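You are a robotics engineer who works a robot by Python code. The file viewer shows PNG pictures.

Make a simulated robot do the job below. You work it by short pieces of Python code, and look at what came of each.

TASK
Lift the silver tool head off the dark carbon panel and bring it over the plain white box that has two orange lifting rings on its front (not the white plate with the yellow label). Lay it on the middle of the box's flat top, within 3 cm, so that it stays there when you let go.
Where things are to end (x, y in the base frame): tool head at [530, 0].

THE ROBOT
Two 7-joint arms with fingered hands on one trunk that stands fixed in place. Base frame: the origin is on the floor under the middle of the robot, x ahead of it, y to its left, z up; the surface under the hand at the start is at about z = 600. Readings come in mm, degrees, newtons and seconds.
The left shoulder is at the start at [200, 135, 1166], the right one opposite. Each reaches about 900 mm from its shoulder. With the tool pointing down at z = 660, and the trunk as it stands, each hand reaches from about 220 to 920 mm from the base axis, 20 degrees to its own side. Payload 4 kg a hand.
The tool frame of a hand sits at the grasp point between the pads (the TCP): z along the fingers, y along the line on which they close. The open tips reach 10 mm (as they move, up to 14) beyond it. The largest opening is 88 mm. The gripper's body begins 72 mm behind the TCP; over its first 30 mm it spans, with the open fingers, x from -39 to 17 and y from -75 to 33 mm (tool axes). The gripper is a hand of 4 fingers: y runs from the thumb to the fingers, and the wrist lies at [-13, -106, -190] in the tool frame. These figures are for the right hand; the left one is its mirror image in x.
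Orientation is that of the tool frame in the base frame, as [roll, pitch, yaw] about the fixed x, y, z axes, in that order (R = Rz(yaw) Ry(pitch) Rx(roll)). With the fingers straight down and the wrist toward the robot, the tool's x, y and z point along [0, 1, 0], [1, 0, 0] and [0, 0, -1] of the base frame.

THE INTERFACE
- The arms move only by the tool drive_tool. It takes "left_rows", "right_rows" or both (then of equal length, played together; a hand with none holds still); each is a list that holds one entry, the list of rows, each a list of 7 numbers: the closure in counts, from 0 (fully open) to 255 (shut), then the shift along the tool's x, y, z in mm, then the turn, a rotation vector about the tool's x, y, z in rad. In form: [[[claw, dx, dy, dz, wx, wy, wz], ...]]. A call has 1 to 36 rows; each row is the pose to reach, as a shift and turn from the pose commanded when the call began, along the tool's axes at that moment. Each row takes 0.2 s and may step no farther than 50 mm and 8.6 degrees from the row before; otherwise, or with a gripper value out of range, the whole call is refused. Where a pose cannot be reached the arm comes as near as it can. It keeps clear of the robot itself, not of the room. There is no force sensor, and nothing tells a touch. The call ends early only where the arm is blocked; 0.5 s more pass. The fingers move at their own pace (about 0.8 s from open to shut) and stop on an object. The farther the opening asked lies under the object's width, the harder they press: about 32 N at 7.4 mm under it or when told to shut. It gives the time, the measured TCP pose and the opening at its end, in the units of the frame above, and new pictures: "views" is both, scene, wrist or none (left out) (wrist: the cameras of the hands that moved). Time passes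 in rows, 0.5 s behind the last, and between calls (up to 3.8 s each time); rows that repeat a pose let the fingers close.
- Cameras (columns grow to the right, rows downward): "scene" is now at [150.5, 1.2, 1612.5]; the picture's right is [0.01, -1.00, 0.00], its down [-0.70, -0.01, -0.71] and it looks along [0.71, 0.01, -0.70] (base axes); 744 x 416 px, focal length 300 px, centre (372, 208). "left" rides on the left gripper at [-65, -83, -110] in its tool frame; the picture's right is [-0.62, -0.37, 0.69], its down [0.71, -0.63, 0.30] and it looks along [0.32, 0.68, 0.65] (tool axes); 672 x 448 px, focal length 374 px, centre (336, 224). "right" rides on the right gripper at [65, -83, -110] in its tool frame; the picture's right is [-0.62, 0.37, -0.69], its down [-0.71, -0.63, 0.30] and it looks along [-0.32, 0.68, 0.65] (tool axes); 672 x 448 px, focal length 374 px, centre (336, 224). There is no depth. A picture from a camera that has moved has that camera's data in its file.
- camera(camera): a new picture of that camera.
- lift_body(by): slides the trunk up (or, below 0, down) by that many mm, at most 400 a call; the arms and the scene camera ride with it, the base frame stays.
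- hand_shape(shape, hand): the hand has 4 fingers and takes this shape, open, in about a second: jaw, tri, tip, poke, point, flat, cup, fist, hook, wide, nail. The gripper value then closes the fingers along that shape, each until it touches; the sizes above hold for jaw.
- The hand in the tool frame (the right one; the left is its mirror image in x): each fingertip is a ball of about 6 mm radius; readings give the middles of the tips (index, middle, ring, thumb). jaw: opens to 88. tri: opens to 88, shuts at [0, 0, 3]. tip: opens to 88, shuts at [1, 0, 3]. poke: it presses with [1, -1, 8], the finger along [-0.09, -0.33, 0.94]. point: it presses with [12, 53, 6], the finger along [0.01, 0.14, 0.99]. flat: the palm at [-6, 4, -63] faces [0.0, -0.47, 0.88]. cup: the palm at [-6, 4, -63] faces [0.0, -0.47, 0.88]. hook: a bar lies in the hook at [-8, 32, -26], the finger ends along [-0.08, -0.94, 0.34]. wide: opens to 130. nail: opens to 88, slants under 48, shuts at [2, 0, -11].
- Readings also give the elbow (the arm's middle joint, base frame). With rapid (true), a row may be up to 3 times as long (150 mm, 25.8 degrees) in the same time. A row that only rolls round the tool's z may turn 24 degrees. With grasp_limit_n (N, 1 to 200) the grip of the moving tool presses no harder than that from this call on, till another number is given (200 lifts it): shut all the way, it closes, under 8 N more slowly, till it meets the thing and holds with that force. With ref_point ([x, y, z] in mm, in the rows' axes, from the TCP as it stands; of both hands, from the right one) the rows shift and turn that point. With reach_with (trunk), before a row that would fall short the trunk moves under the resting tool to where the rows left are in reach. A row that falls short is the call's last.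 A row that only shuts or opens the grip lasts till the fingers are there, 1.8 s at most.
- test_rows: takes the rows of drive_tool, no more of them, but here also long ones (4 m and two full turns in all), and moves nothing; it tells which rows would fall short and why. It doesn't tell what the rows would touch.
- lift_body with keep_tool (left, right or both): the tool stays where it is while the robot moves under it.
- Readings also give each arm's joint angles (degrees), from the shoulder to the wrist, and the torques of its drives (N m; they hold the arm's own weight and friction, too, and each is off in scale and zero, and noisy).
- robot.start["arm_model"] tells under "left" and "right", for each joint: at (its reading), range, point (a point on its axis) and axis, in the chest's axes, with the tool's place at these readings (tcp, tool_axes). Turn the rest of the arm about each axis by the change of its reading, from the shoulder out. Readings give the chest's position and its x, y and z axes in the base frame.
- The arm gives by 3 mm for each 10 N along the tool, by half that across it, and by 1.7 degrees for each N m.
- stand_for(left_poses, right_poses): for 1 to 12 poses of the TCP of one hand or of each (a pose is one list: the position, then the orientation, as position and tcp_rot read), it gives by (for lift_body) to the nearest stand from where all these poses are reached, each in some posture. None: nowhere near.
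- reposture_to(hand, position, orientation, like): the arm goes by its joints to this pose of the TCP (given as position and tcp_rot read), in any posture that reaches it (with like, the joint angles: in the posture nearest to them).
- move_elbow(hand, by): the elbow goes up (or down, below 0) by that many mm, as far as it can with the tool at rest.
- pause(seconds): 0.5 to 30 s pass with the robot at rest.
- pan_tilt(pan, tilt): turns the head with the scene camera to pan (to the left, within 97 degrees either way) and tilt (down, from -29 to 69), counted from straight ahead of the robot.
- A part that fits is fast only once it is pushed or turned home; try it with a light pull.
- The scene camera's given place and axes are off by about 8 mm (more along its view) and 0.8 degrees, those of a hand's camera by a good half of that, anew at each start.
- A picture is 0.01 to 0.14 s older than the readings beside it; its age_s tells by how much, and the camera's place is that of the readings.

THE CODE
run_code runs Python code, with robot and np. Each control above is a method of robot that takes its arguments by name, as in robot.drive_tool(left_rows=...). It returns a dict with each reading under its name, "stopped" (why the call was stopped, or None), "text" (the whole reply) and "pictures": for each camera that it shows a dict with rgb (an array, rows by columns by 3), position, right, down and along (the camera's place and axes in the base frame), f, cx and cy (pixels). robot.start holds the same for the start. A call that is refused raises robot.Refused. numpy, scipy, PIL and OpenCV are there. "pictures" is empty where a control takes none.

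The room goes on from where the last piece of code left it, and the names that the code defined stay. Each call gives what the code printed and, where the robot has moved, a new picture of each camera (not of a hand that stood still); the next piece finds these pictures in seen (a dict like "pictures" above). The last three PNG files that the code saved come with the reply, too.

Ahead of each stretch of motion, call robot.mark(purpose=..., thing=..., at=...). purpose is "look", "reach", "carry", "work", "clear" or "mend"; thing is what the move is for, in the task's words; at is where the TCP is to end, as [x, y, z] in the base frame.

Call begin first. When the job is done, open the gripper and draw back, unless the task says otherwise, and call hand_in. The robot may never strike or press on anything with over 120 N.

Request:
begin()

```text
The code runs in /workdir/runs/start0.
time: 0.0
left_position: [537.4, 229.6, 1243.7]
left_tcp_rot: [-179.9, 0.0, 90.0]
left_gripper_width: 87.5
left_shape: jaw
left_fingertips: [[-4.7, 48.8, 1.9], [9.0, 50.0, 3.6], [22.4, 50.1, 0.3], [0.5, -49.5, 0.9]]
left_joint angles: [0.0, -15.7, -20.0, 127.1, 13.0, 33.4, -29.6]
left_joint torques: [-0.05, -3.21, 0.74, -6.16, 0.18, -0.44, -0.06]
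left_elbow: [136.8, 150.0, 1522.8]
right_position: [465.0, -214.9, 1177.5]
right_tcp_rot: [-179.9, 0.1, 90.0]
right_gripper_width: 87.6
right_shape: jaw
right_fingertips: [[5.4, 48.5, 2.0], [-8.7, 49.9, 3.0], [-22.9, 49.6, 0.4], [-0.2, -50.2, 0.9]]
right_joint angles: [-3.0, -25.5, -24.0, 146.1, 7.6, 22.8, -28.2]
right_joint torques: [-0.05, 0.39, 0.29, -5.57, 0.14, -0.42, 0.0]
right_elbow: [76.2, -155.4, 1508.2]
trunk travel left (down, up): [-621.0, 149.0]
chest position: [200.7, 0.6, 1165.3]
chest axes: [[1.0, -0.0002, -0.0009], [0.0002, 1.0, 0.0], [0.0009, 0.0, 1.0]]
head pan, tilt: [0.8, 44.6]
at 0 s; pictures: scene, right, left
```

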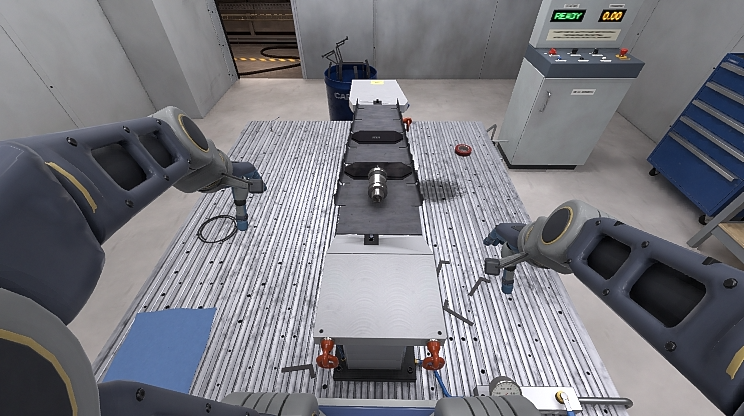

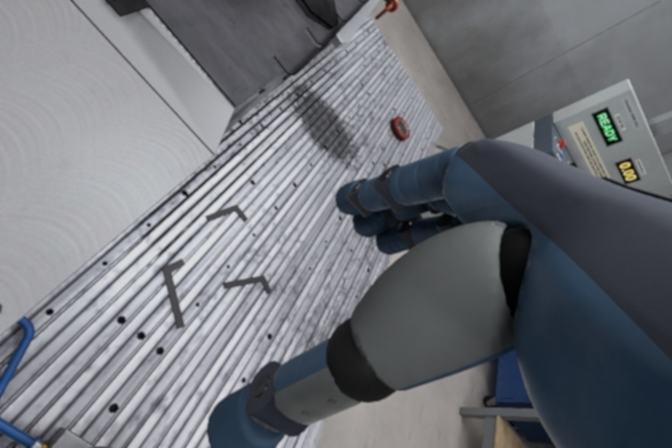

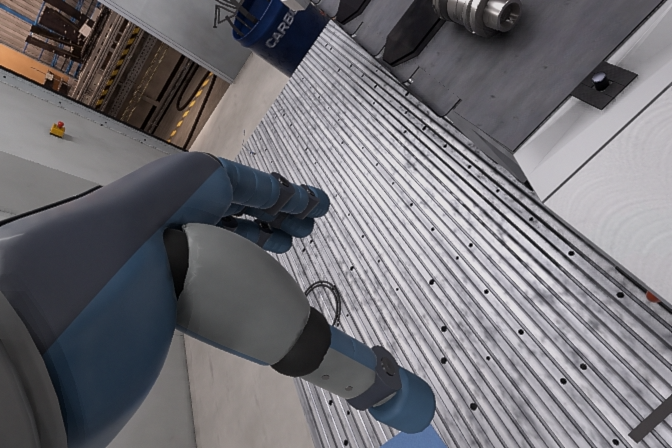

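```python
from PIL import Image
import numpy as np, json
P=robot.start['pictures']
for k,v in P.items():
    print(k,{a:(b if a!='rgb' else b.shape) for a,b in v.items()})
print({k:v for k,v in robot.start.items() if k not in('pictures','text')})
def crop(p,box,s,name):
    im=Image.fromarray(np.asarray(p['rgb']).astype(np.uint8)).crop(box)
    im=im.resize((im.width*s,im.height*s),Image.BICUBIC); im.save(name)
crop(P['scene'],(320,140,440,260),8,'a.png')
crop(P['scene'],(290,210,470,400),5,'b.png')
crop(P['left'],(380,0,672,200),4,'c.png')
```

```text
scene {'position': array([1.5050e+02, 1.2000e+00, 1.6125e+03]), 'right': array([ 0.0133, -0.9999,  0.    ]), 'down': array([-0.7027, -0.0093, -0.7114]), 'along': array([ 0.7114,  0.0095, -0.7028]), 'f': 300.5, 'cx': 372.0, 'cy': 208.0, 'age_s': 0.09, 'rgb': (416, 744, 3)}
right {'position': array([ 382.7, -149.2, 1286.2]), 'right': array([ 0.3688, -0.6204,  0.6921]), 'down': array([-0.6302, -0.7143, -0.3044]), 'along': array([ 0.6832, -0.3239, -0.6545]), 'f': 374.2, 'cx': 336.0, 'cy': 224.0, 'age_s': 0.079, 'rgb': (448, 672, 3)}
left {'position': array([ 456.2,  164.3, 1354.3]), 'right': array([-0.3701, -0.6202, -0.6917]), 'down': array([-0.63  ,  0.7147, -0.3036]), 'along': array([ 0.6827,  0.3234, -0.6552]), 'f': 374.2, 'cx': 336.0, 'cy': 224.0, 'age_s': 0.104, 'rgb': (448, 672, 3)}
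{'stopped': None, 'time': 0.0, 'left_position': [537.4, 229.6, 1243.7], 'left_tcp_rot': [-179.9, 0.0, 90.0], 'left_gripper_width': 87.5, 'left_shape': 'jaw', 'left_fingertips': [[-4.7, 48.8, 1.9], [9.0, 50.0, 3.6], [22.4, 50.1, 0.3], [0.5, -49.5, 0.9]], 'left_joint angles': [0.0, -15.7, -20.0, 127.1, 13.0, 33.4, -29.6], 'left_joint torques': [-0.05, -3.21, 0.74, -6.16, 0.18, -0.44, -0.06], 'left_elbow': [136.8, 150.0, 1522.8], 'right_position': [465.0, -214.9, 1177.5], 'right_tcp_rot': [-179.9, 0.1, 90.0], 'right_gripper_width': 87.6, 'right_shape': 'jaw', 'right_fingertips': [[5.4, 48.5, 2.0], [-8.7, 49.9, 3.0], [-22.9, 49.6, 0.4], [-0.2, -50.2, 0.9]], 'right_joint angles': [-3.0, -25.5, -24.0, 146.1, 7.6, 22.8, -28.2], 'right_joint torques': [-0.05, 0.39, 0.29, -5.57, 0.14, -0.42, 0.0], 'right_elbow': [76.2, -155.4, 1508.2], 'trunk travel left (down, up)': [-621.0, 149.0], 'chest position': [200.7, 0.6, 1165.3], 'chest axes': [[1.0, -0.0002, -0.0009], [0.0002, 1.0, 0.0], [0.0009, 0.0, 1.0]], 'head pan, tilt': [0.8, 44.6], 'arm_model': {'left': {'at': [-0.03, -15.7, -19.96, 127.13, 12.99, 33.43, -29.59], 'range': [[-124.0, 124.0], [-84.0, 118.0], [-147.0, 147.0], [2.0, 147.0], [-164.0, 164.0], [-115.0, 115.0], [-172.0, 172.0]], 'point': [[-0.9, 135.0, -149.5], [-1.0, 135.0, 0.5], [-30.4, 135.0, 104.5], [-65.3, 147.7, 356.8], [37.4, 183.1, 352.3], [229.8, 242.2, 270.2], [271.9, 242.2, 214.3]], 'axis': [[-0.0009, 0.0, 1.0], [0.0004, 1.0, 0.0], [0.2714, -0.0001, -0.9625], [-0.3282, 0.9401, -0.0927], [-0.8852, -0.2718, 0.3775], [-0.3939, 0.8697, -0.2974], [-0.6024, 0.0001, 0.7982]], 'slides': [False, False, False, False, False, False, False], 'tcp': [335.8, 229.5, 80.5], 'tool_axes': [[0.0003, 1.0, 0.0], [1.0, -0.0003, 0.0008], [0.0008, 0.0, -1.0]]}, 'right': {'at': [-3.02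, -25.48, -24.0, 146.12, 7.65, 22.82, -28.16], 'range': [[-124.0, 124.0], [-84.0, 118.0], [-147.0, 147.0], [2.0, 147.0], [-164.0, 164.0], [-115.0, 115.0], [-172.0, 172.0]], 'point': [[-0.9, -135.0, -149.5], [-1.0, -135.0, 0.5], [-47.5, -137.5, 98.0], [-124.9, -156.6, 340.2], [-23.1, -187.0, 316.8], [156.9, -226.8, 201.7], [199.1, -226.8, 145.8]], 'axis': [[0.0009, 0.0, -1.0], [-0.0527, 0.9986, 0.0], [-0.4304, -0.0227, 0.9024], [0.3184, 0.9316, 0.1753], [0.8281, -0.1834, -0.5297], [0.377, 0.8816, 0.2842], [0.6025, -0.0003, -0.7981]], 'slides': [False, False, False, False, False, False, False], 'tcp': [263.0, -214.3, 11.9], 'tool_axes': [[0.0004, 1.0, -0.0001], [1.0, -0.0004, 0.0008], [0.0008, -0.0001, -1.0]]}}}
at 0 s; pictures: a.png, b.png, c.png
```

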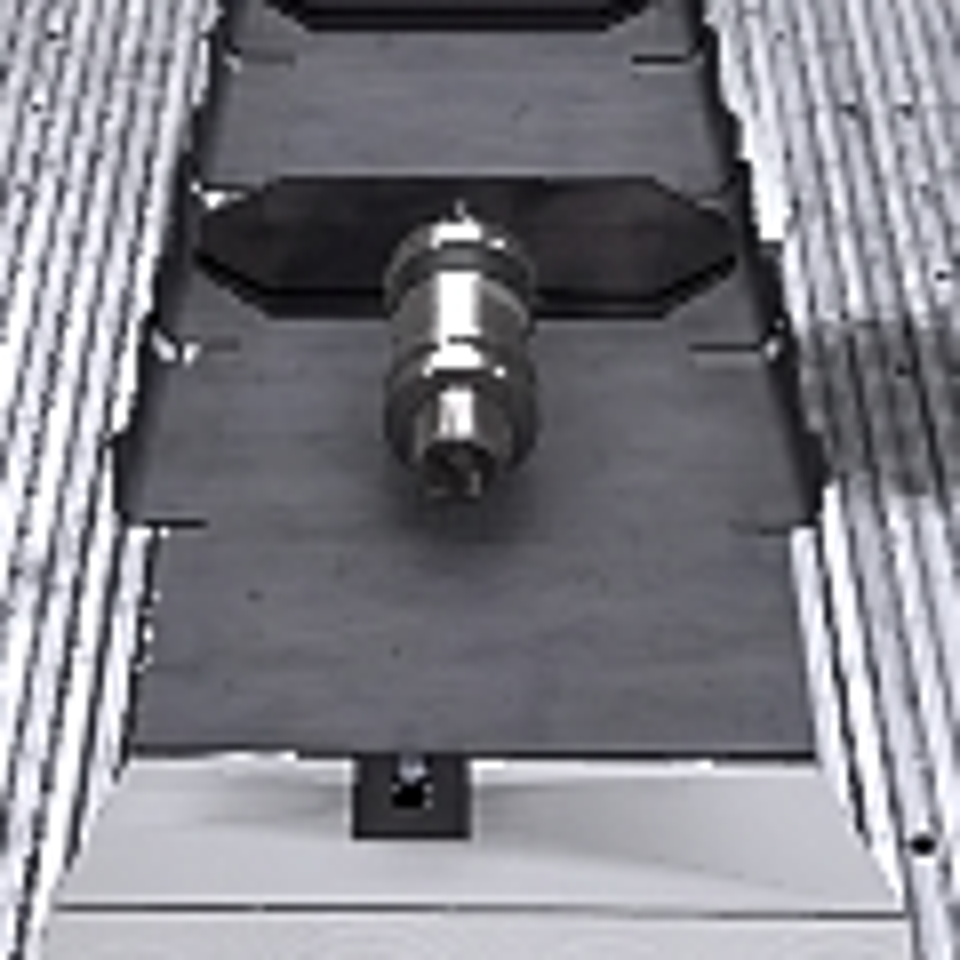

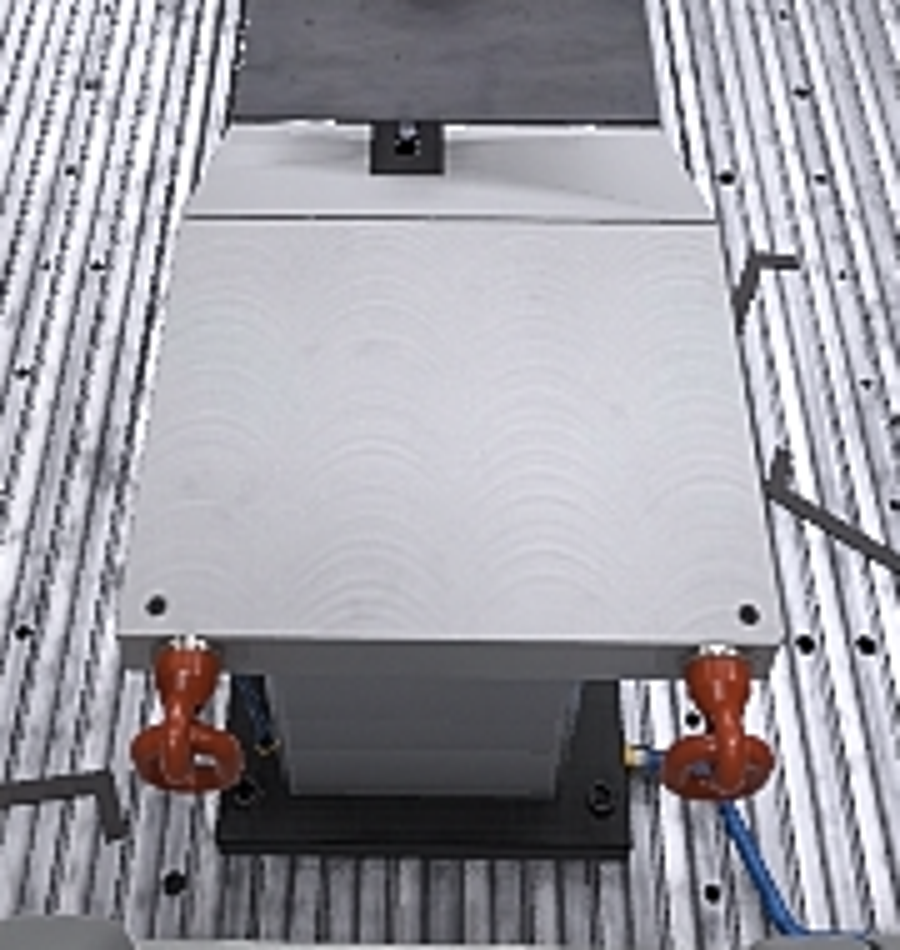

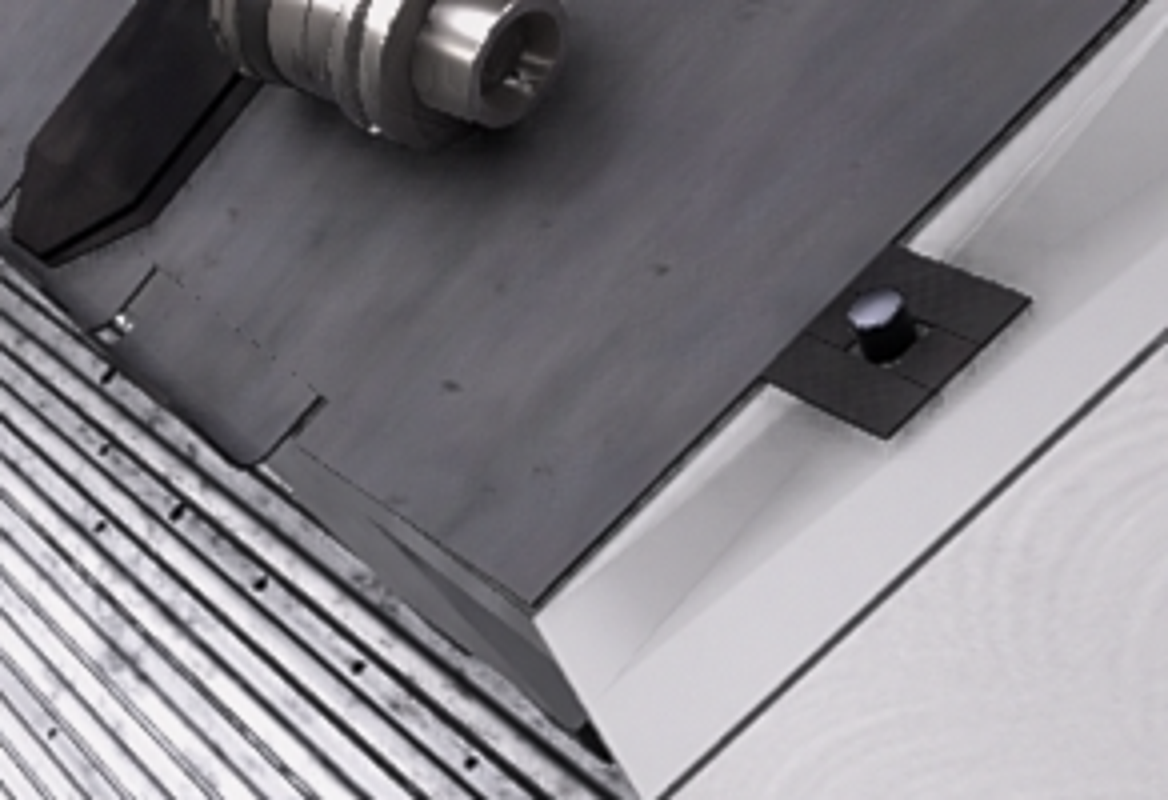

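```python
def ray(p,u,v):
    d=np.array(p['along'])+np.array(p['right'])*(u-p['cx'])/p['f']+np.array(p['down'])*(v-p['cy'])/p['f']
    return np.array(p['position'],float),d/np.linalg.norm(d)
def tri(*obs):
    A=np.zeros((3,3));b=np.zeros(3);R=[ray(*o) for o in obs]
    for o,d in R:
        M=np.eye(3)-np.outer(d,d);A+=M;b+=M@o
    x=np.linalg.solve(A,b)
    return x.round(1),[round(float(np.linalg.norm(np.cross(x-o,d))),1) for o,d in R]
def onz(p,u,v,z):
    o,d=ray(p,u,v);return (o+d*(z-o[2])/d[2]).round(1)
def proj(p,X):
    d=np.array(X,float)-p['position'];z=d@p['along']
    return np.array([p['cx']+p['f']*(d@p['right'])/z,p['cy']+p['f']*(d@p['down'])/z])
S,L,R_=P['scene'],P['left'],P['right']
print('box far left',tri((S,326.8,253.4),(L,543,201)))
print('box far right',tri((S,433.2,254.2),(R_,217,154)))
print('panel near left',tri((S,320+128/8,140+752/8),(L,380+534/4,610/4)))
print('panel near right',tri((S,320+822/8,140+760/8),(R_,235,107)))
print('pin top',tri((S,320+411/8,140+768/8),(L,380+876/4,310/4)))
print('tab near left',tri((S,320+354/8,140+838/8),(L,380+886/4,438/4)))
print('tab near right',tri((S,320+472/8,140+838/8),(L,380+1033/4,299/4)))
print('head end',tri((S,320+457/8,140+470/8),(L,380+520/4,58/4)))
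print('doubler left tip',tri((S,320+195/8,140+245/8),(L,380+18/4,225/4)))
crop(R_,(0,0,420,260),3,'a.png')
crop(L,(300,0,672,330),3,'b.png')
```

```text
box far left (array([682.4, 138.3, 902.4]), [3.3, 3.3])
box far right (array([ 604.4, -145.4, 1012.9]), [5.4, 5.4])
panel near left (array([746.7, 116.2, 917.6]), [5.2, 5.2])
panel near right (array([ 656.3, -124.2, 1020.7]), [3.2, 3.2])
pin top (array([720.6,   8.8, 941.3]), [5.2, 5.2])
tab near left (array([703.3,  29.2, 921.1]), [4.8, 4.8])
tab near right (array([699.5, -13.6, 926.8]), [4.8, 4.8])
head end (array([852.8,  -5.8, 972. ]), [8.5, 8.5])
doubler left tip (array([986.5, 113.3, 985.9]), [14.8, 14.8])
at 0 s; pictures: a.png, b.png
```

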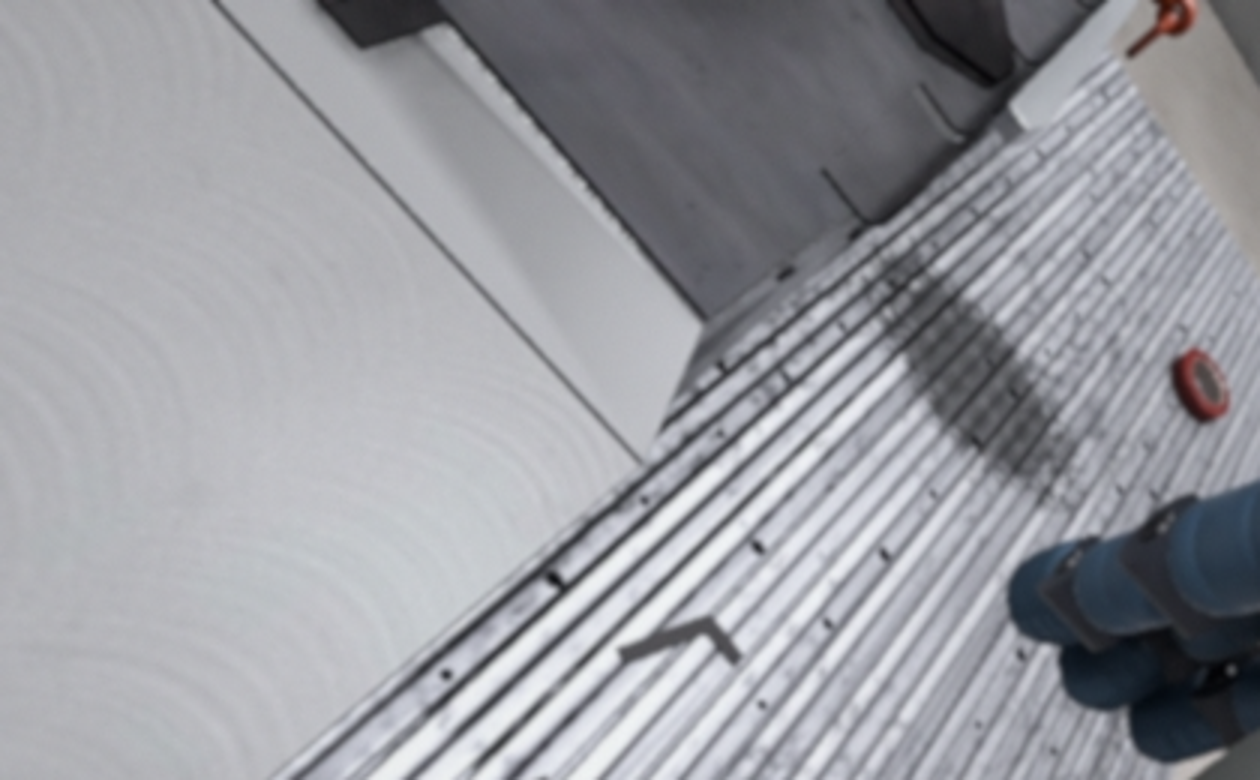

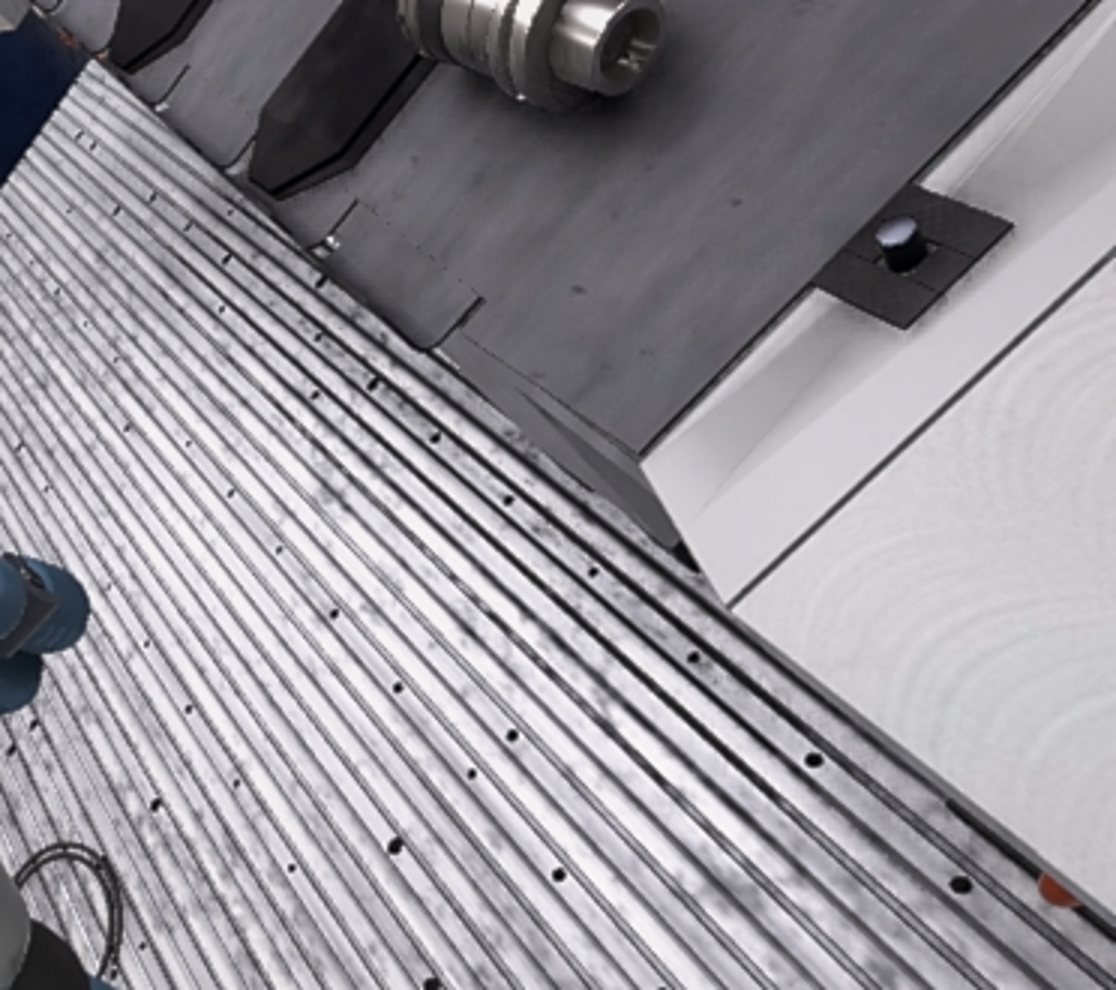

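```python
from scipy.optimize import least_squares
from scipy.spatial.transform import Rotation as Rot
print('tab near right L/R',tri((R_,120.7,16),(L,380+1033/4,299/4)))
for z in (900,920,940,960,980):
    print(z,[onz(S,u,v,z)[:2] for u,v in[(326.8,253.4),(433.2,254.2),(313.6,336.8),(446.2,339)]])
def adj(p,x):
    Rr=Rot.from_rotvec(np.radians(x[3:6])).as_matrix()
    q=dict(p);q['position']=np.array(p['position'])+x[:3]
    for k in('right','down','along'):q[k]=Rr@p[k]
    return q
def model(x):
    cs={'S':adj(S,x[0:6]),'L':adj(L,x[6:12]),'R':adj(R_,x[12:18])}
    cx,cy,z,hx,hy,yaw=x[18:24]
    c,s=np.cos(np.radians(yaw)),np.sin(np.radians(yaw))
    W=lambda a,b,zz:np.array([cx+c*a-s*b,cy+s*a+c*b,zz])
    pa,pb,pz=x[24:27]; ta,tb,tz=x[27:30]
    pts=dict(fl=W(hx,hy,z),fr=W(hx,-hy,z),nl=W(-hx,hy,z),nr=W(-hx,-hy,z),pl=W(pa,pb,pz),pr=W(pa,-pb,pz),tl=W(ta,tb+x[30],tz),tr=W(ta,-tb+x[30],tz),he=x[31:34],pin=x[34:37])
    return cs,pts
obs=[('S','fl',326.8,253.4),('S','fr',433.2,254.2),('S','nl',313.6,336.8),('S','nr',446.2,339),
('L','fl',300+731/3,606/3),('R','fr',645/3,462/3),('S','pl',336,234),('S','pr',422.7,235),('L','pl',380+534/4,610/4),('R','pr',706/3,321/3),
('S','tl',320+354/8,140+838/8),('S','tr',320+472/8,140+838/8),('L','tl',380+886/4,438/4),('L','tr',380+1033/4,299/4),('R','tr',120.7,16),
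('S','he',320+457/8,140+470/8),('L','he',380+520/4,58/4),('S','pin',320+411/8,140+768/8),('L','pin',380+876/4,310/4)]
def res(x):
    cs,pts=model(x);r=[]
    for c,k,u,v in obs:r+=list((proj(cs[c],pts[k])-[u,v])/0.7)
    r+=list(x[0:3]/5)+list(x[3:6]/0.5)+list(x[6:9]/3)+list(x[9:12]/0.3)+list(x[12:15]/3)+list(x[15:18]/0.3)
    r+=[(x[18]-530)/6,x[19]/6]
    return np.array(r)
x0=np.r_[np.zeros(18),530,0,920,130,140,0,210,116,920,170,20,920,0,850,0,970,720,8,940]
sol=least_squares(res,x0);print(sol.cost,sol.x.round(1))
cs,pts=model(sol.x)
for k,v in pts.items():print(k,v.round(1))
print(res(sol.x).round(1))
print(np.sqrt(np.diag(np.linalg.inv(sol.jac.T@sol.jac))).round(1))
```

```text
tab near right L/R (array([676.4,   3.5, 972.5]), [1.6, 1.6])
900 [array([680.9, 140.6]), array([ 682.2, -170.4]), array([438.7, 142.5]), array([ 437.7, -168.6])]
920 [array([666.1, 136.7]), array([ 667.3, -165.6]), array([430.6, 138.5]), array([ 429.7, -163.9])]
940 [array([651.2, 132.7]), array([ 652.3, -160.7]), array([422.5, 134.6]), array([ 421.6, -159.1])]
960 [array([636.3, 128.8]), array([ 637.4, -155.9]), array([414.4, 130.6]), array([ 413.5, -154.3])]
980 [array([621.4, 124.9]), array([ 622.5, -151.1]), array([406.3, 126.6]), array([ 405.5, -149.6])]
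7.9792821029314736 [ 3.0000e+00  3.1000e+00  3.3000e+00  3.0000e-01 -6.0000e-01  4.0000e-01
 -3.1000e+00 -5.0000e-01  2.0000e-01 -1.0000e-01  2.0000e-01 -1.0000e-01
  1.0000e+00  2.0000e-01 -1.4000e+00 -1.0000e-01  0.0000e+00 -1.0000e-01
  5.3430e+02 -3.0000e+00  9.6810e+02  1.1190e+02  1.4240e+02  2.0000e-01
  1.7520e+02  1.2070e+02  9.7370e+02  1.3880e+02  2.0000e+01  9.7320e+02
  2.4000e+01  8.2160e+02  6.1000e+00  1.0076e+03  6.9350e+02  2.1000e+01
  9.8440e+02]
fl [645.7 139.8 968.1]
fr [ 646.6 -145.   968.1]
nl [422.  139.1 968.1]
nr [ 422.8 -145.7  968.1]
pl [709.1 118.3 973.7]
pr [ 709.8 -123.1  973.7]
tl [672.9  41.5 973.2]
tr [673.1   1.5 973.2]
he [ 821.6    6.1 1007.6]
pin [693.5  21.  984.4]
[-0.2 -0.3 -0.1  0.2 -0.1  0.1  0.5 -0.1 -0.5  0.9 -0.8 -1.   1.4  0.1
  0.1 -0.2  0.6 -0.2  0.9  0.7 -0.9 -0.3 -1.  -0.1  0.3 -0.  -0.2 -0.4
 -0.1  0.4  0.  -0.1  0.   0.  -0.1  0.3 -0.1 -0.1  0.6  0.6  0.7  0.6
 -1.1  0.9 -1.  -0.2  0.1 -0.3  0.7 -0.3  0.3  0.1 -0.5 -0.2  0.  -0.4
  0.7 -0.5]
[4.2 4.  4.4 0.3 0.3 0.3 2.5 2.6 2.7 0.3 0.3 0.3 2.6 2.6 2.7 0.3 0.3 0.3
 3.8 2.4 7.1 1.4 1.7 0.3 3.6 1.5 7.1 2.7 0.4 5.3 0.8 8.3 3.5 7.6 5.4 3.
 7.2]
at 0 s; pictures: none, as the robot has not moved
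```

```python
Sc,Lc=cs['S'],cs['L']
for n,(u,v) in dict(end=(457,470),fl_near_l=(386,410),fl_near_r=(538,410),fl_far_l=(386,280),fl_far_r=(532,280),tip=(461,203)).items():
    print(n,onz(Sc,320+u/8,140+v/8,1005))
def Rm(rpy): return Rot.from_euler('xyz',rpy,degrees=True).as_matrix()
def rpy(R): return Rot.from_matrix(R).as_euler('xyz',degrees=True)
def Rgrasp(tilt,yaw=0):
    R0=np.array([[1,0,0],[0,-1,0],[0,0,-1.]]).T
    return Rot.from_euler('z',yaw,degrees=True).as_matrix()@Rot.from_euler('y',-tilt,degrees=True).as_matrix()@R0
def rel(p0,R0,p,R,claw):
    return [claw]+list(R0.T@(np.array(p)-p0))+list(Rot.from_matrix(R0.T@R).as_rotvec())
p0=np.array(robot.start['left_position']);R0=Rm(robot.start['left_tcp_rot'])
for tilt in (0,10,20,30):
    Rg=Rgrasp(tilt)
    rows=[rel(p0,R0,p,Rg,0) for p in([860,5,1100],[880,5,1000],[870,5,1060],[530,0,1060],[530,0,995])]
    t=robot.test_rows(left_rows=[rows])
    print(tilt,Rg[:,2].round(2),t['text'])
```

```text
end [ 824.2    6.2 1005. ]
fl_near_l [ 858.3   34.  1005. ]
fl_near_r [ 859.2  -24.9 1005. ]
fl_far_l [ 940.    36.4 1005. ]
fl_far_r [ 940.8  -23.7 1005. ]
tip [ 993.8    5.9 1005. ]
0 [ 0.  0. -1.] left hand would fall short: row 2, 3 (row 2: the arm is stretched; short by 57.0 mm and 0.0 degrees; another posture of the arm reaches the last pose; with reach_with the robot looks for a place from which the rows are in reach)
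left fingertips at the last pose, as now bent (base frame): [[525.0, -49.0, 995.0], [539.0, -50.0, 994.0], [553.0, -50.0, 997.0], [530.0, 50.0, 996.0]]
10 [ 0.17  0.   -0.98] every row is in reach
left fingertips at the last pose, as now bent (base frame): [[525.0, -49.0, 994.0], [539.0, -50.0, 995.0], [552.0, -50.0, 1001.0], [530.0, 50.0, 996.0]]
20 [ 0.34  0.   -0.94] every row is in reach
left fingertips at the last pose, as now bent (base frame): [[526.0, -49.0, 993.0], [539.0, -50.0, 997.0], [551.0, -50.0, 1005.0], [530.0, 50.0, 996.0]]
30 [ 0.5   0.   -0.87] left hand would fall short: row 4, 5 (row 4: joint 4 at its end (1 is at the shoulder); short by 12.0 mm and 0.0 degrees; the last pose is in reach with the trunk moved by -100.0 mm; with reach_with the robot looks for a place from which the rows are in reach)
left fingertips at the last pose, as now bent (base frame): [[526.0, -49.0, 992.0], [539.0, -50.0, 999.0], [550.0, -50.0, 1008.0], [530.0, 50.0, 996.0]]
at 0 s; pictures: scene
```

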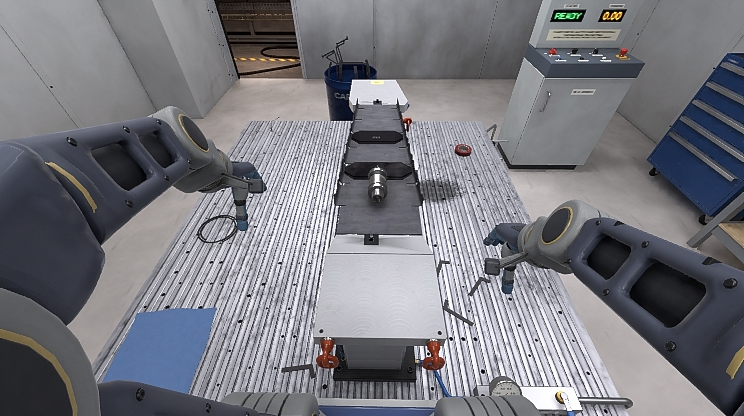

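```python
def path_rows(p0,R0,way,claws=None,vmax=40,wmax=7.0,n=None,smooth=0.0):
    """way: list of (p,R); smooth start/stop along a polyline with rounded corners"""
    Ps=[np.array(p0,float)]+[np.array(w[0],float) for w in way];Rs=[R0]+[w[1] for w in way]
    cost=[max(np.linalg.norm(Ps[i+1]-Ps[i])/vmax,np.degrees(Rot.from_matrix(Rs[i].T@Rs[i+1]).magnitude())/wmax,1e-3) for i in range(len(way))]
    cum=np.r_[0,np.cumsum(cost)];T=cum[-1]
    N=n or int(np.ceil(T+2.5))
    ra=min(2.5,N/2);tt=np.linspace(0,N,N*20+1)
    v=np.minimum(1,np.minimum(tt,N-tt)/ra);s=np.r_[0,np.cumsum((v[1:]+v[:-1])/2)];s=s/s[-1]*T
    def at(u):
        u=min(max(u,0),T);i=min(np.searchsorted(cum,u,side='right')-1,len(way)-1);f=(u-cum[i])/cost[i]
        return Ps[i]+(Ps[i+1]-Ps[i])*f, Rs[i]@Rot.from_rotvec(Rot.from_matrix(Rs[i].T@Rs[i+1]).as_rotvec()*f).as_matrix()
    out=[]
    for k in range(1,N+1):
        u=s[k*20];w=min(smooth,u,T-u)
        p=np.mean([at(u+d)[0] for d in np.linspace(-w,w,9)],axis=0);R=at(u)[1]
        out.append((p,R))
    return out
def torows(p0,R0,poses,claw):
    return [[float(x) for x in rel(p0,R0,p,R,claw)] for p,R in poses]
for tilt in (12,15,18,20):
    Rg=Rgrasp(tilt);g=np.array([893,5,1000.])
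    ps=path_rows(p0,R0,[(g-100*Rg[:,2],Rg)])
    rows=torows(p0,R0,ps+[(p,Rg) for p in(g-50*Rg[:,2],g,g+[-10,0,60],[700,0,1070],[530,0,1060],[525,0,993],[510,0,1100])],0)
    t=robot.test_rows(left_rows=[rows]);print(tilt,len(ps),t['text'].split('\n')[0])
for tilt in (12,15,18,20):
    Rg=Rgrasp(tilt)
    for x in (900,910,920,930):
        g=np.array([x,5,1000.])
        ps=path_rows(p0,R0,[(g-100*Rg[:,2],Rg)])
        t=robot.test_rows(left_rows=[torows(p0,R0,ps+[(g,Rg)],0)]);print(tilt,x,t['text'].split('\n')[0][:110])
```

```text
12 16 every row is in reach
15 16 every row is in reach
18 16 every row is in reach
20 16 every row is in reach
12 900 every row is in reach
12 910 every row is in reach
12 920 left hand would fall short: row 17 (row 17: the arm is stretched; short by 63.0 mm and 0.0 degrees; no clear p
12 930 left hand would fall short: row 16, 17 (row 16: the arm is stretched; short by 8.0 mm and 1.0 degrees; no clea
15 900 every row is in reach
15 910 every row is in reach
15 920 every row is in reach
15 930 left hand would fall short: row 17 (row 17: the arm is stretched; short by 38.0 mm and 0.0 degrees; no clear p
18 900 every row is in reach
18 910 every row is in reach
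18 920 every row is in reach
18 930 every row is in reach
20 900 every row is in reach
20 910 every row is in reach
20 920 every row is in reach
20 930 every row is in reach
at 0 s; pictures: scene
```

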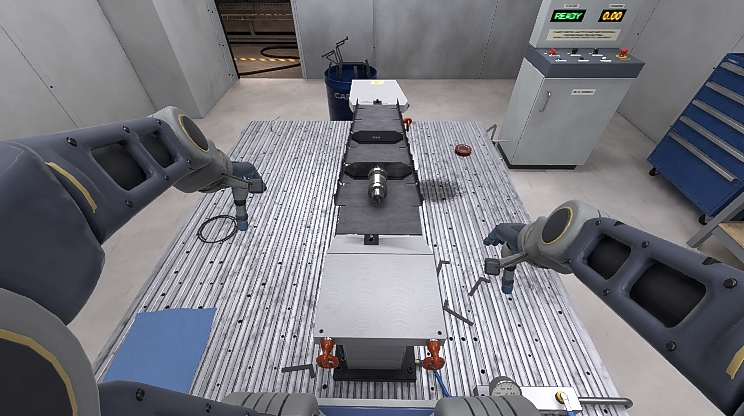

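```python
Rg=Rgrasp(15);g=np.array([893,5,1000.]);pre=g-95*Rg[:,2]
robot.mark(purpose='reach',thing='silver tool head',at=[float(a) for a in pre])
ps=path_rows(p0,R0,[(pre,Rg)])
r=robot.drive_tool(left_rows=[torows(p0,R0,ps,0)],views='both')
print(r['text']);cmd=(pre,Rg);r1=r
```

```text
time: 4.2
left_position: [868.9, 4.6, 1093.2]
left_tcp_rot: [179.8, -15.1, 0.1]
left_gripper_width: 87.5
left_shape: jaw
left_fingertips: [[-4.7, 48.8, 1.9], [9.0, 50.0, 3.6], [22.4, 50.1, 0.3], [0.5, -49.5, 0.9]]
left_joint angles: [-8.2, 54.9, -14.0, 53.6, 54.1, 66.9, -113.8]
left_joint torques: [-0.43, -21.03, -0.57, -5.5, 0.46, 0.0, -0.1]
left_elbow: [515.6, 98.1, 1340.9]
right_position: [465.1, -215.1, 1177.8]
right_tcp_rot: [-179.9, 0.1, 90.0]
right_gripper_width: 87.6
right_shape: jaw
right_fingertips: [[5.4, 48.5, 2.0], [-8.7, 49.9, 3.0], [-22.9, 49.6, 0.4], [-0.2, -50.2, 0.9]]
right_joint angles: [-2.8, -25.7, -23.8, 145.9, 7.5, 23.2, -28.0]
right_joint torques: [0.03, 0.98, 0.45, -5.85, 0.15, -0.41, 0.01]
right_elbow: [76.0, -154.6, 1503.7]
left joints allow a turn about the tool's z of: [20.0, -190.0]
trunk travel left (down, up): [-621.0, 149.0]
chest position: [202.0, -0.6, 1163.4]
chest axes: [[1.0, 0.0, -0.0014], [0.0, 1.0, 0.0001], [0.0014, -0.0001, 1.0]]
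head pan, tilt: [0.8, 44.6]
at 4 s; pictures: scene, left
```

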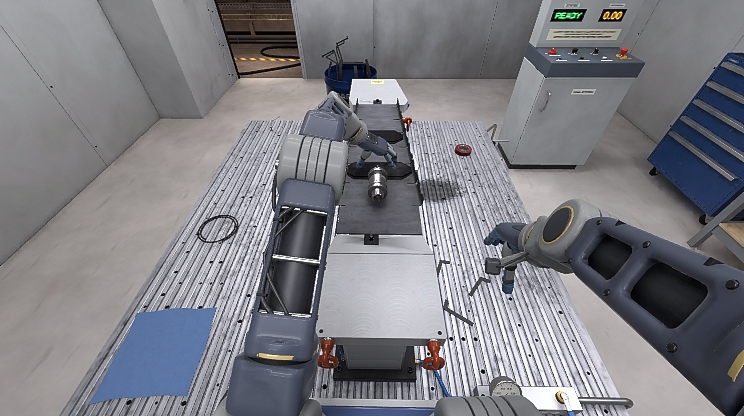

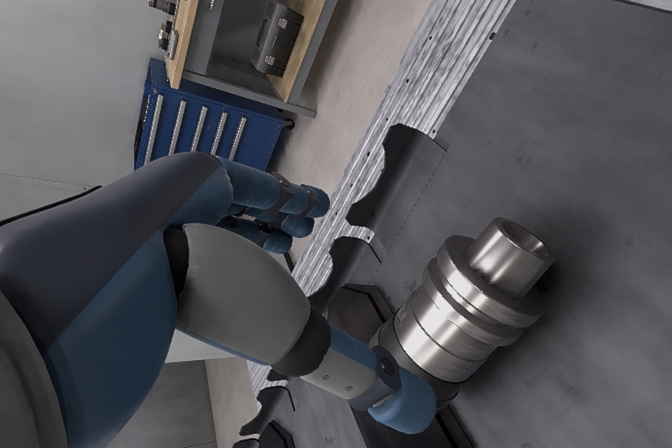

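```python
L1=seen['left'];S1=seen['scene']
print({a:b for a,b in L1.items() if a!='rgb'},{a:b for a,b in S1.items() if a!='rgb'})
crop(L1,(340,190,580,448),4,'a.png')
crop(S1,(335,125,425,225),10,'b.png')
crop(L,(410,0,540,60),9,'c.png')
```

```text
{'position': array([ 778.5,   87.9, 1182.4]), 'right': array([-0.4184,  0.3656, -0.8314]), 'down': array([ 0.7684,  0.6306, -0.1093]), 'along': array([ 0.4843, -0.6846, -0.5448]), 'f': 374.2, 'cx': 336.0, 'cy': 224.0, 'age_s': 0.084} {'position': array([1.5130e+02, 1.0000e+00, 1.6115e+03]), 'right': array([ 1.350e-02, -9.999e-01, -1.000e-04]), 'down': array([-0.703 , -0.0094, -0.7111]), 'along': array([ 0.711 ,  0.0097, -0.7031]), 'f': 300.5, 'cx': 372.0, 'cy': 208.0, 'age_s': 0.104}
at 4 s; pictures: a.png, b.png, c.png
```

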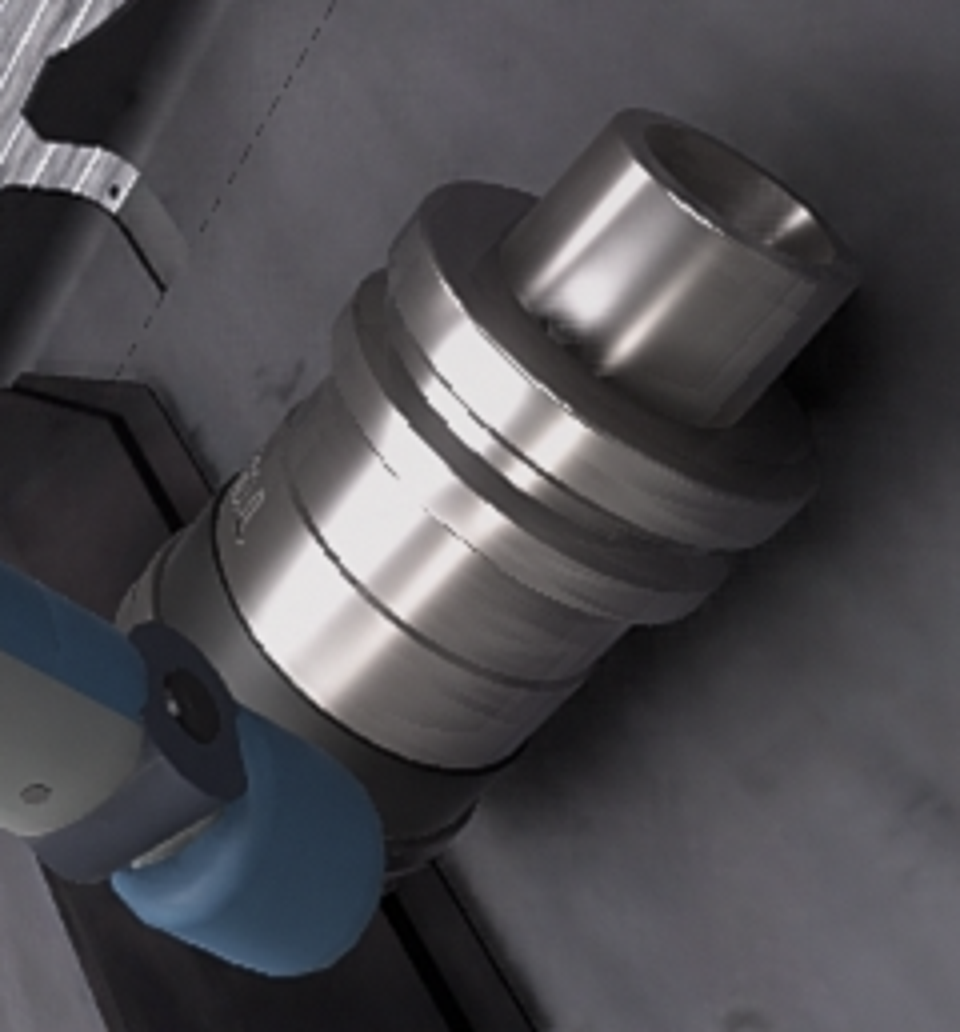

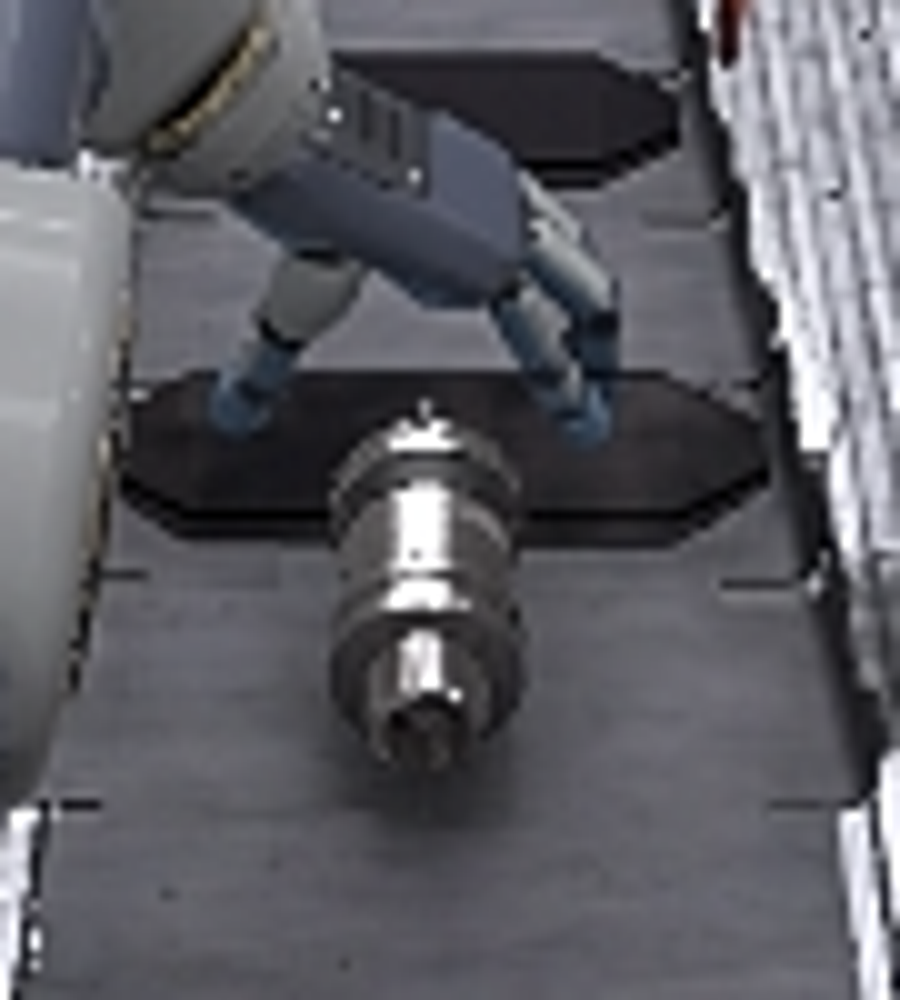

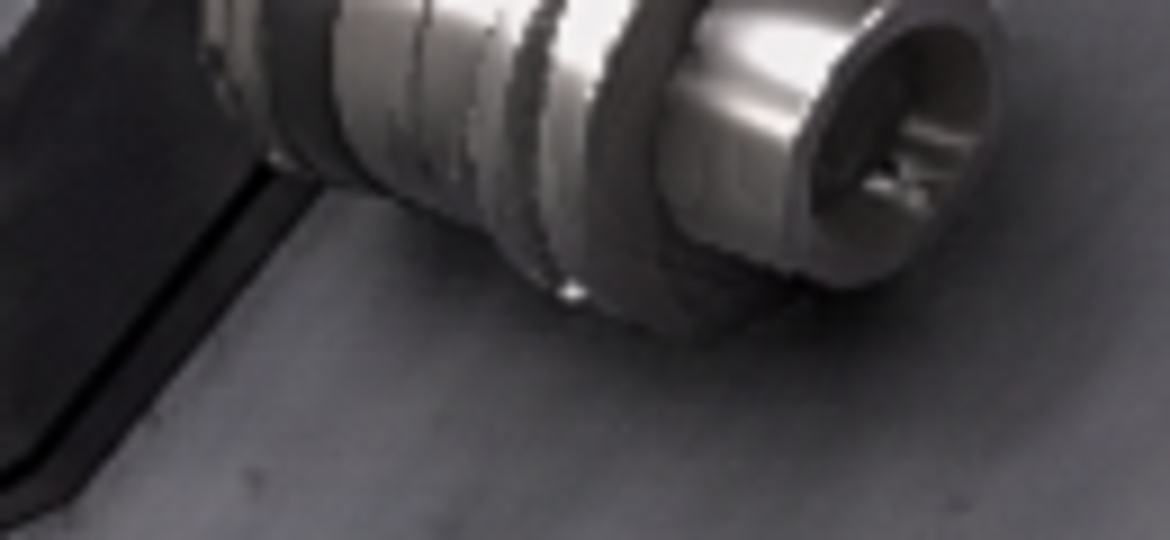

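```python
def adjc(p,x):
    # error in the camera's own axes
    B=np.array([p['right'],p['down'],p['along']]).T
    Rr=B@Rot.from_rotvec(np.radians(x[3:6])).as_matrix()
    q=dict(p);q['position']=np.array(p['position'])+B@x[:3]
    q['right'],q['down'],q['along']=Rr.T
    return q
def projN(p,X):
    d=np.atleast_2d(X)-p['position'];z=d@p['along']
    return np.c_[p['cx']+p['f']*(d@p['right'])/z,p['cy']+p['f']*(d@p['down'])/z]
th=np.linspace(0,2*np.pi,721)
def axis(h):
    ya,pi=np.radians(h[3:5]);a=np.array([np.cos(ya)*np.cos(pi),np.sin(ya)*np.cos(pi),np.sin(pi)])
    e1=np.cross([0,0,1],a);e1/=np.linalg.norm(e1);return a,e1,np.cross(a,e1)
def circ(h,s,r):
    a,e1,e2=axis(h);return h[:3]+s*a+r*(np.outer(np.cos(th),e1)+np.outer(np.sin(th),e2))
def cdist(C,q):
    A=C[:-1];D=C[1:]-A;t=np.clip(((q-A)*D).sum(1)/(D*D).sum(1),0,1);E=q-A-D*t[:,None];n=np.linalg.norm(E,axis=1);i=n.argmin()
    return n[i]*np.sign(D[i,0]*E[i,1]-D[i,1]*E[i,0])
fa=lambda l:[np.array([340+u/4,190+v/4]) for u,v in l]
fc=lambda l:[np.array([410+u/9,v/9]) for u,v in l]
fb=lambda l:[np.array([335+u/10,125+v/10]) for u,v in l]
cobs=[('L1',0,fa([(632,109),(680,116),(760,160),(830,224),(860,268),(835,287),(770,258),(700,213),(650,170),(622,132)])),
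('L',0,fc([(800,262),(792,200),(822,100),(880,10),(1000,30),(1003,90),(950,215),(860,290)])),
('L1',1,fa([(470,182),(428,202),(420,240),(460,315),(570,412),(680,480),(780,505),(815,480),(808,425)])),
('L',1,fc([(690,340),(620,300),(588,220),(600,110),(650,0)])),
('L1',2,fa([(220,500),(220,570),(262,645),(340,718),(420,762),(480,768),(522,748)])),
('L',2,fc([(340,0),(332,60),(345,130),(380,190)])),
('S1',1,fb([(330,665),(525,665)])),('S1',3,fb([(330,495),(520,495)]))]
pL=np.array(r1['left_position']);RL=Rm(r1['left_tcp_rot']);ft=np.array(r1['left_fingertips'])
def model2(x):
    _,pts=model(x)
    cs={'S':adjc(S,x[0:6]),'S1':adjc(S1,x[0:6]),'L':adjc(L,x[6:12]),'L1':adjc(L1,x[6:12]),'R':adjc(R_,x[12:18])}
    h=np.r_[x[31:34],x[37:39]];cc=[(0,x[39]),(x[40],x[41]),(x[42],x[43]),(x[44],x[45])]
    pts['thumb']=pL+RL@ft[3];pts['index']=pL+RL@ft[0]
    pts['dr']=x[46:49]
    return cs,pts,h,cc
obs2=[o for o in obs if o[1]!='he']+[('S','he',320+457/8,140+470/8),('S1','thumb',335+23.8,125+41.2),('S1','index',335+59.0,125+42.5)]
def res2(x):
    cs,pts,h,cc=model2(x);r=[]
    for c,k,u,v in obs2:r+=list((proj(cs[c],pts[k])-[u,v])/(1.2 if k in('thumb','index') else 0.7))
    for c,i,qs in cobs:
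        C=projN(cs[c],circ(h,*cc[i]));r+=[cdist(C,q)/0.8 for q in qs]
    r+=list(x[0:3]/5)+list(x[3:6]/0.5)+list(x[6:9]/3)+list(x[9:12]/0.3)+list(x[12:15]/3)+list(x[15:18]/0.3)
    r+=[(x[18]-530)/6,x[19]/6,(x[45]-30)/3,(x[44]-115)/10,x[38]/3]+list(x[46:49])
    return np.array(r)
x0=np.r_[np.zeros(18),sol.x[18:],0,0,18,28,31,80,27,115,30,0,0,0]
sol2=least_squares(res2,x0);print(sol2.cost)
np.set_printoptions(suppress=True,linewidth=150)
cs2,pts2,h,cc=model2(sol2.x);print(sol2.x[:18].round(2));print(sol2.x[18:31].round(1));print(h.round(1),np.round(cc,1))
print(np.sqrt(np.diag(np.linalg.inv(sol2.jac.T@sol2.jac))).round(1));print(res2(sol2.x).round(1))
from PIL import ImageDraw
def overlay(p,q,box,s,name,h,cc):
    im=Image.fromarray(np.asarray(p['rgb']).astype(np.uint8)).crop(box);im=im.resize((im.width*s,im.height*s),Image.BICUBIC);d=ImageDraw.Draw(im)
    for c in cc:
        C=(projN(q,circ(h,*c))-box[:2])*s;d.line([tuple(a) for a in C],fill=(255,0,0),width=1)
    im.save(name)
overlay(L1,cs2['L1'],(340,190,580,448),4,'a.png',h,cc)
overlay(S1,cs2['S1'],(335,125,425,225),10,'b.png',h,cc)
overlay(L,cs2['L'],(410,0,540,60),9,'c.png',h,cc)
```

```text
21.543594663542468
[-2.66 -5.13 -0.    0.53 -0.3   0.09  2.32 -0.84 -4.22 -0.09  0.21  0.01  0.33  0.99  2.63 -0.25  0.16  0.09]
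[534.5  -5.5 968.3 111.8 142.6   0.  175.9 121.  973.  139.6  20.  972.6  23.8]
[832.3   0.4 997.5  -0.   -0.5] [[  0.   17. ]
 [ 25.   30. ]
 [ 85.1  28.4]
 [115.6  31.3]]
[3.9 4.1 4.  0.3 0.3 0.3 2.  2.1 2.  0.2 0.2 0.2 2.2 2.4 2.7 0.3 0.3 0.3 2.8 1.7 5.4 1.2 1.2 0.3 3.3 1.1 5.5 2.4 0.4 3.7 0.7 1.9 1.1 3.  3.7 2.1 5.8
 0.4 0.5 0.3 0.4 0.4 1.3 0.5 9.9 1.7 1.  1.  1. ]
[-0.5 -0.2 -0.2  0.1 -0.1  0.2  0.7 -0.3 -0.6  0.7 -0.9 -1.   1.1  0.1 -0.1 -0.3  0.7 -0.4  0.9  0.8 -1.  -0.4 -1.1 -0.2  0.4 -0.  -0.1 -0.1  0.1
  0.3 -0.1  0.2 -0.  -0.1  0.8  0.1  0.6 -0.2 -0.6  0.1  0.7 -0.6 -0.8  0.4 -0.2 -1.2  0.2  0.3  0.1  0.2 -0.1  0.9  0.8 -1.5  0.   0.8  1.  -0.6
 -0.3  0.6 -1.2 -1.5  0.5  0.2 -0.2  0.2 -0.5 -0.4  0.6  0.7  1.1  1.5  0.2 -0.6 -0.1  0.8  0.2  0.4  0.1 -1.  -1.  -0.2 -0.3 -0.3 -0.5 -0.5  0.2
 -0.5 -1.  -0.   1.1 -0.6  0.2  0.8 -0.3 -1.4 -0.3  0.7  0.   0.1  0.3  0.9 -0.8  0.5  0.3  0.7 -0.9  0.4  0.1 -0.2  0.   0.   0. ]
at 4 s; pictures: a.png, b.png, c.png
```

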